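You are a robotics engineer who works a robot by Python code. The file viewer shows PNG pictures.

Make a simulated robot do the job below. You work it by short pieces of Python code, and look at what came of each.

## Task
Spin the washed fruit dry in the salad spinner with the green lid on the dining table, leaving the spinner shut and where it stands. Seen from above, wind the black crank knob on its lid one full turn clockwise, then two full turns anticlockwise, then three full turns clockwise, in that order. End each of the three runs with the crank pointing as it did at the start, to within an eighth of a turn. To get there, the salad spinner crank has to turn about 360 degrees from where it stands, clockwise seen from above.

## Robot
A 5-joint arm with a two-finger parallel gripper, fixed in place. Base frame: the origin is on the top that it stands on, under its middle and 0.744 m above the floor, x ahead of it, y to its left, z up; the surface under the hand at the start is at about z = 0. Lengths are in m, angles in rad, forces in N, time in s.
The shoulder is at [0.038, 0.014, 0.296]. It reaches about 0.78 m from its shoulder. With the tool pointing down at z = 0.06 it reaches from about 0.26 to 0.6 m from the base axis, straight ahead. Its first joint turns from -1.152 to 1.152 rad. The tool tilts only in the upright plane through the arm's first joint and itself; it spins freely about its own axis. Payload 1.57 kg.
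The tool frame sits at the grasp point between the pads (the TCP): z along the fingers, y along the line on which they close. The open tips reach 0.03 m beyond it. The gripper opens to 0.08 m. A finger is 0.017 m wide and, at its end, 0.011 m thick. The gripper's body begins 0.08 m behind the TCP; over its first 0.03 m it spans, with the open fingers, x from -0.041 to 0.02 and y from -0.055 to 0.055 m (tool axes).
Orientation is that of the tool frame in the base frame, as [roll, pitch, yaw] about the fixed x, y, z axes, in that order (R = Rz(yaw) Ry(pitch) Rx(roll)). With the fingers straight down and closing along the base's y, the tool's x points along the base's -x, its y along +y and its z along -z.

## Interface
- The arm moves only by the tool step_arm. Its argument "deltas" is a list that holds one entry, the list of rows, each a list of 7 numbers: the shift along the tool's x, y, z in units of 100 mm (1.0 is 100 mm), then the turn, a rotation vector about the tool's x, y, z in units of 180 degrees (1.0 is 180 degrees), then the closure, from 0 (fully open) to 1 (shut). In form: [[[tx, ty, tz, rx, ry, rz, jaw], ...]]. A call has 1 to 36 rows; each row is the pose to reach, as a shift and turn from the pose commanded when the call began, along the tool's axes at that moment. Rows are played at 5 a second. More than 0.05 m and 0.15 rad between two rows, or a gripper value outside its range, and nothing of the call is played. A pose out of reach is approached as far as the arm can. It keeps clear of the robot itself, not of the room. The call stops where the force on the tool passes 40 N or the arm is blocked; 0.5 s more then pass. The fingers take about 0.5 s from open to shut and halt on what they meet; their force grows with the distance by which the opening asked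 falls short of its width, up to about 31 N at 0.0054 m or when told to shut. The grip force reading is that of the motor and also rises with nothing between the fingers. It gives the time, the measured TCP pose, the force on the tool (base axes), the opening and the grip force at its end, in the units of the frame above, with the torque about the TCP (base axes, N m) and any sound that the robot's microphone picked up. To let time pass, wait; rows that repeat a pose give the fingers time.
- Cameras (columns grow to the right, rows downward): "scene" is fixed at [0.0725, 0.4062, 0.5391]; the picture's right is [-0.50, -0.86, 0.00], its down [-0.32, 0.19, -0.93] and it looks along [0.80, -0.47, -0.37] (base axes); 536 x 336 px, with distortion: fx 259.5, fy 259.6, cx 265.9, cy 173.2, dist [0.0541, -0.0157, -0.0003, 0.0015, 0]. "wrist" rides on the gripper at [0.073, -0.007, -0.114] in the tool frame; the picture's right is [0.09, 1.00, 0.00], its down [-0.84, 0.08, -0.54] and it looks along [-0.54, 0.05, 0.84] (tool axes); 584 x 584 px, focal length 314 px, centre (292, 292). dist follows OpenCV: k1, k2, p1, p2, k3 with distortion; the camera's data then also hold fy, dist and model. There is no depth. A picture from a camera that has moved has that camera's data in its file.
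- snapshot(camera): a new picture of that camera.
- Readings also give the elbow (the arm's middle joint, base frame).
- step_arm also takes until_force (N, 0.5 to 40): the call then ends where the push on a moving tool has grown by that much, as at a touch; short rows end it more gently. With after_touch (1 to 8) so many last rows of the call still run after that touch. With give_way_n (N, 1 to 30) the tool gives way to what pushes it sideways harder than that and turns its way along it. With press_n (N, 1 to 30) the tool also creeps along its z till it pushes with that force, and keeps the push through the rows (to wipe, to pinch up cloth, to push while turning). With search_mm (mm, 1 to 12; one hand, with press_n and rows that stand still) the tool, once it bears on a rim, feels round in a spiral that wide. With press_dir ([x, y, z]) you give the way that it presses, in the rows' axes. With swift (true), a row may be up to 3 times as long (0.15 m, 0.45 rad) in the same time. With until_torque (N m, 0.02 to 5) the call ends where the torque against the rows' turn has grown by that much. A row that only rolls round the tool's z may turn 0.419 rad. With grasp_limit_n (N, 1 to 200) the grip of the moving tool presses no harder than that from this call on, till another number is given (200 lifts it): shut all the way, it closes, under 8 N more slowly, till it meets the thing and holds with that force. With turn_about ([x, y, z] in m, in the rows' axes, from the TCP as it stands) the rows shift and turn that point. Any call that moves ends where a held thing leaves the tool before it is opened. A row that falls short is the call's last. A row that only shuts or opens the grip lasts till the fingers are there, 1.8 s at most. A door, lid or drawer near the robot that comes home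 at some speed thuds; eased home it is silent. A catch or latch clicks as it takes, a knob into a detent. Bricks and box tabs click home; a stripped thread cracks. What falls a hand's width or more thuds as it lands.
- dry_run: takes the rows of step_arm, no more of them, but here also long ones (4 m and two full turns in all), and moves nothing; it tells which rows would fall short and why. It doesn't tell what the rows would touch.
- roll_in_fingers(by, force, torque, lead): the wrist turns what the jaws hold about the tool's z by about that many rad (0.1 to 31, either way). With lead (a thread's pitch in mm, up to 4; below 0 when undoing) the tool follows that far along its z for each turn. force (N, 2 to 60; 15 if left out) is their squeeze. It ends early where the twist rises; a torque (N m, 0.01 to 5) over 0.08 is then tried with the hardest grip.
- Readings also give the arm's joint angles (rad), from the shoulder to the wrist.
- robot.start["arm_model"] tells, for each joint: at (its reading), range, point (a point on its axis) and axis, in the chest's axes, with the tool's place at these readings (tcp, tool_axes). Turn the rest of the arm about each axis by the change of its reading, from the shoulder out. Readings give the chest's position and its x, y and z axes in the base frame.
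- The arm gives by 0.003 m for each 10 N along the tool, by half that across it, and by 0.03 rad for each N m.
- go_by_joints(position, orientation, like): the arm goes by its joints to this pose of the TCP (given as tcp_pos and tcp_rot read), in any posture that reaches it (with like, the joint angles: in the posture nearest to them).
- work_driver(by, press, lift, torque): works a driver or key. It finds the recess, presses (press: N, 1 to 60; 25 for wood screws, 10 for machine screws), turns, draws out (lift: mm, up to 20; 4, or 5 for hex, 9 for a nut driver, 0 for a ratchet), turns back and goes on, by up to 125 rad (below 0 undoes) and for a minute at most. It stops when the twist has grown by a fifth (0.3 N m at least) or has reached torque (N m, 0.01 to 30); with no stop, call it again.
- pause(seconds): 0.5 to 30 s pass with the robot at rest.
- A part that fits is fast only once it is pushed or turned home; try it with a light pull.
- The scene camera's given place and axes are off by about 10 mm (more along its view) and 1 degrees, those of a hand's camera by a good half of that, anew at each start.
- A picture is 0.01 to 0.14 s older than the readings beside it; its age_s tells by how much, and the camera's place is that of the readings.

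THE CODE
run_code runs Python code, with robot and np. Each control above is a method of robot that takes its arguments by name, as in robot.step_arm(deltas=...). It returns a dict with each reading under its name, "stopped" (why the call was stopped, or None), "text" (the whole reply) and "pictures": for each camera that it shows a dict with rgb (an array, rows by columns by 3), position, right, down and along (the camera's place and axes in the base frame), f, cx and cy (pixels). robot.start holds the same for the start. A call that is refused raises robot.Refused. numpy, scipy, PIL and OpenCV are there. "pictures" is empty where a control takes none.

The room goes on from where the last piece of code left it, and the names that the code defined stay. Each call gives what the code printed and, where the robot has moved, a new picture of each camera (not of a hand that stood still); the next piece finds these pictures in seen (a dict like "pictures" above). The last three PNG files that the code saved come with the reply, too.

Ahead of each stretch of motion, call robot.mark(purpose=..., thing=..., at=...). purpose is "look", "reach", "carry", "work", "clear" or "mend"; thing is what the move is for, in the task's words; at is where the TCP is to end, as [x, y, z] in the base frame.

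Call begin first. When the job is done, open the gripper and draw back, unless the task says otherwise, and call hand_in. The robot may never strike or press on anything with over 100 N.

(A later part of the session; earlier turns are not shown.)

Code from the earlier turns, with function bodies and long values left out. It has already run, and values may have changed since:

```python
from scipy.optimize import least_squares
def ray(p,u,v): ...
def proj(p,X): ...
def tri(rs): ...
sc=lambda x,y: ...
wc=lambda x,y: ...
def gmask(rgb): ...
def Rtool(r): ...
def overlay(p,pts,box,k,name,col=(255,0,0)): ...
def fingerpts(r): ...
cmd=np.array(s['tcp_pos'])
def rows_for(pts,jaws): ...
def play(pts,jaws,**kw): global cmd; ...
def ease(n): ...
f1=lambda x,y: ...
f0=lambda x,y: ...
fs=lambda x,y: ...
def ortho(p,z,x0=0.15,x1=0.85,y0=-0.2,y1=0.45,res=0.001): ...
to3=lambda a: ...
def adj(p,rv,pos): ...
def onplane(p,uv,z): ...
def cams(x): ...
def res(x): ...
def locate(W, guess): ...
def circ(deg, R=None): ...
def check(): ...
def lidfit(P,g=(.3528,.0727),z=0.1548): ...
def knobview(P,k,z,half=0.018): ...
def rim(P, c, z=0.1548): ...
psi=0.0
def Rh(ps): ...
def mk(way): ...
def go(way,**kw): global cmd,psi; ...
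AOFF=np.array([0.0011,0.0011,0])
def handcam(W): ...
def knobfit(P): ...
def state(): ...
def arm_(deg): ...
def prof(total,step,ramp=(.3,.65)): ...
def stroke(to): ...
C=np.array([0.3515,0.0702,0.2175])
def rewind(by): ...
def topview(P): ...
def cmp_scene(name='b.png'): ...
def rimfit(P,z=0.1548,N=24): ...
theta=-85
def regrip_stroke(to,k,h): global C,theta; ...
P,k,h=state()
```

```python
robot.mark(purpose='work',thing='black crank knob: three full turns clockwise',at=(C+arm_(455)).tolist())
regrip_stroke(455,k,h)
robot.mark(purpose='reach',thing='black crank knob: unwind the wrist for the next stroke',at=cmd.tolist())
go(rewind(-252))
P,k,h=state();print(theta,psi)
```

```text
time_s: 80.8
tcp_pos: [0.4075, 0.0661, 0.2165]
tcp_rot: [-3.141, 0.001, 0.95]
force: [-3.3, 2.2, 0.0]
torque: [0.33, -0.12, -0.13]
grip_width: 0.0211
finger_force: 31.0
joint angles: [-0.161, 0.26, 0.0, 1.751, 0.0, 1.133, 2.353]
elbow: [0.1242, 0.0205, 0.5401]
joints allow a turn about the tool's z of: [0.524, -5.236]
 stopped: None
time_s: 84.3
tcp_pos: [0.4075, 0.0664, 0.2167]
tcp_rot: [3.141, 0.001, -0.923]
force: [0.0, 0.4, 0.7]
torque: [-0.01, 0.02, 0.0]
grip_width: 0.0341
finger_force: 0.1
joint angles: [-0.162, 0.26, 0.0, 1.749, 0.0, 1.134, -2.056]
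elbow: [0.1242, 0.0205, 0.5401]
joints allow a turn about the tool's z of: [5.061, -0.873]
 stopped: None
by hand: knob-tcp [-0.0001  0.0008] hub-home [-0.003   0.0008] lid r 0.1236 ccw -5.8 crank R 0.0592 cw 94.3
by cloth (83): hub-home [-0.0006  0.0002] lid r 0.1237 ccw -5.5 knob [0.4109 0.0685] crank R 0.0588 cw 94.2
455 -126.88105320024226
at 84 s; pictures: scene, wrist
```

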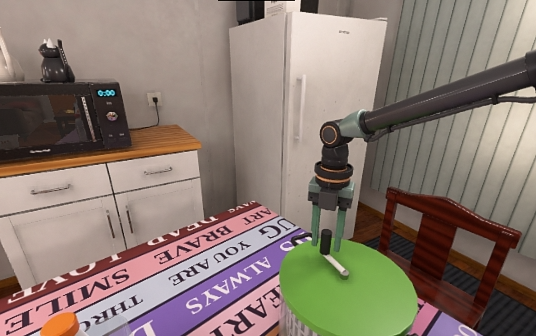

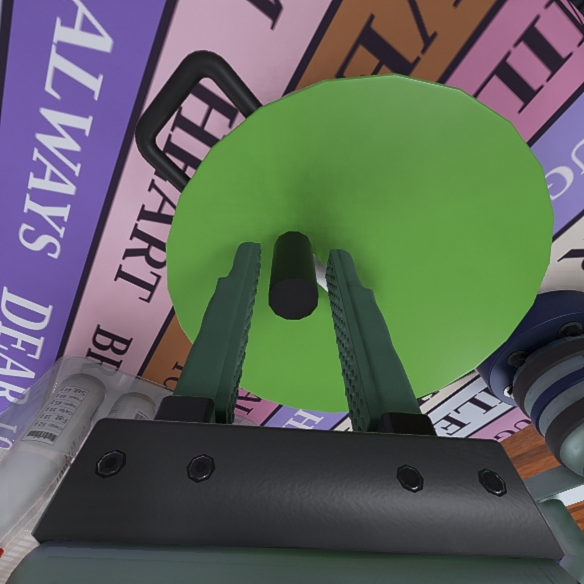

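```python
robot.mark(purpose='work',thing='black crank knob: three full turns clockwise',at=(C+arm_(724)).tolist())
regrip_stroke(724,k,h)
P,k,h=state();print(theta,psi)
```

```text
time_s: 92.3
tcp_pos: [0.3521, 0.1303, 0.2165]
tcp_rot: [3.141, 0.005, 0.634]
force: [-3.4, 2.8, -0.4]
torque: [0.19, -0.08, -0.25]
grip_width: 0.0212
finger_force: 31.2
joint angles: [-0.354, 0.131, 0.0, 1.913, 0.0, 1.103, 2.862]
elbow: [0.0895, 0.0339, 0.5495]
joints allow a turn about the tool's z of: [0.0, -5.76]
 stopped: None
by hand: knob-tcp [-0.0005 -0.0005] hub-home [-0.0019 -0.0002] lid r 0.1238 ccw -3.7 crank R 0.0595 cw 2.4
by cloth (28): hub-home [-0.001  0.001] lid r 0.1239 ccw -4.5 knob [0.3552 0.1321] crank R 0.0586 cw 3.3
724 142.86517842975405
at 92 s; pictures: scene, wrist
```

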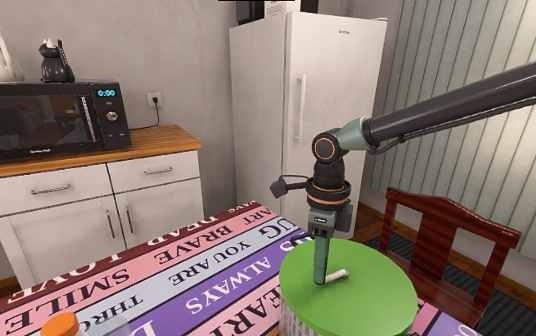

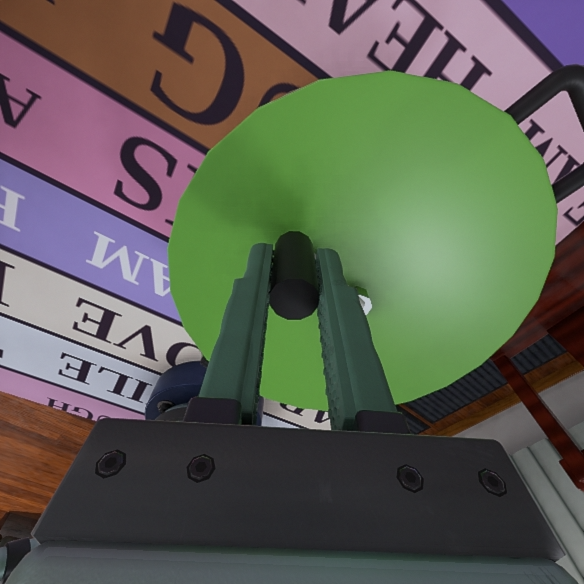

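```python
up=cmd+np.array([0,0,0.14])
robot.mark(purpose='clear',thing='black crank knob',at=up.tolist())
go([(cmd.copy(),psi,.5)]+[(cmd+(up-cmd)*a,psi,max(0,.5-a)) for a in ease(6)])
W=robot.snapshot(camera='wrist')['pictures']['wrist']
Pf=handcam(W);Q,n=locate(Pf,Pf['position']);print(n,rimfit(Pf).round(4).tolist(),rimfit(Q).round(4).tolist())
cmp_scene()
```

```text
time_s: 94.6
tcp_pos: [0.3544, 0.1296, 0.3587]
tcp_rot: [-3.14, 0.002, 0.643]
force: [-0.5, 0.9, -0.1]
torque: [-0.01, -0.01, 0.02]
grip_width: 0.08
finger_force: 0.0
joint angles: [-0.354, 0.037, 0.0, 1.545, 0.0, 1.564, 2.852]
elbow: [0.0678, 0.0264, 0.5532]
joints allow a turn about the tool's z of: [0.0, -5.76]
 stopped: None
80 [0.0004, 24.0, -4.3543, 0.3506, 0.0732, 0.1238] [0.0004, 24.0, -4.5018, 0.3519, 0.0736, 0.1244]
at 95 s; pictures: scene, wrist, b.png
```

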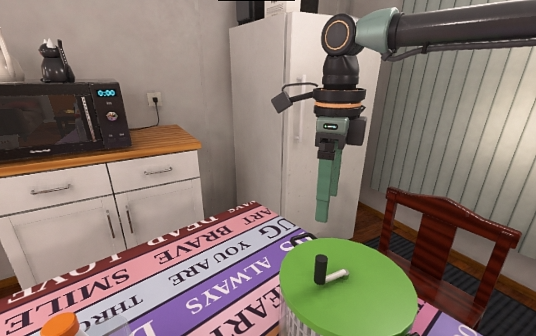

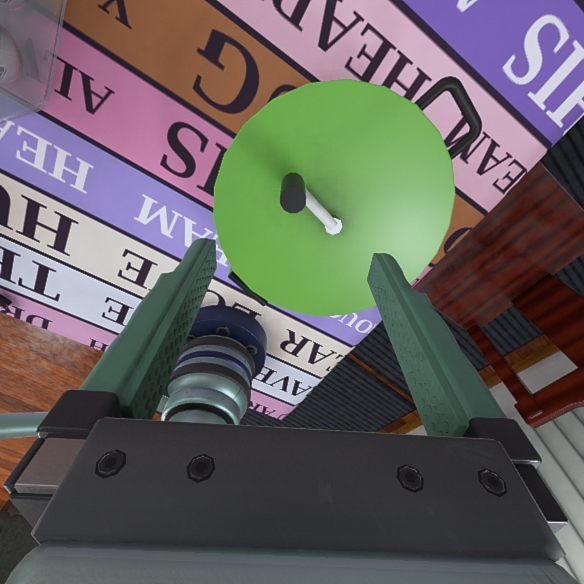

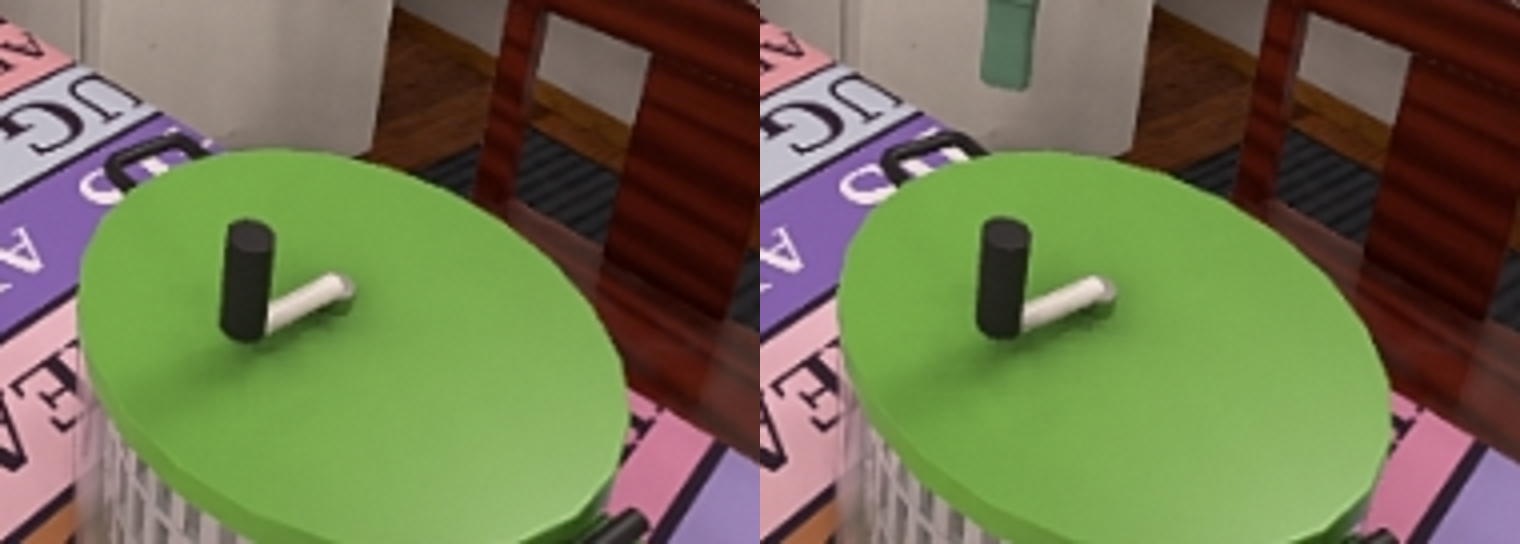

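Request:
hand_in()

```text
Handed in.
```

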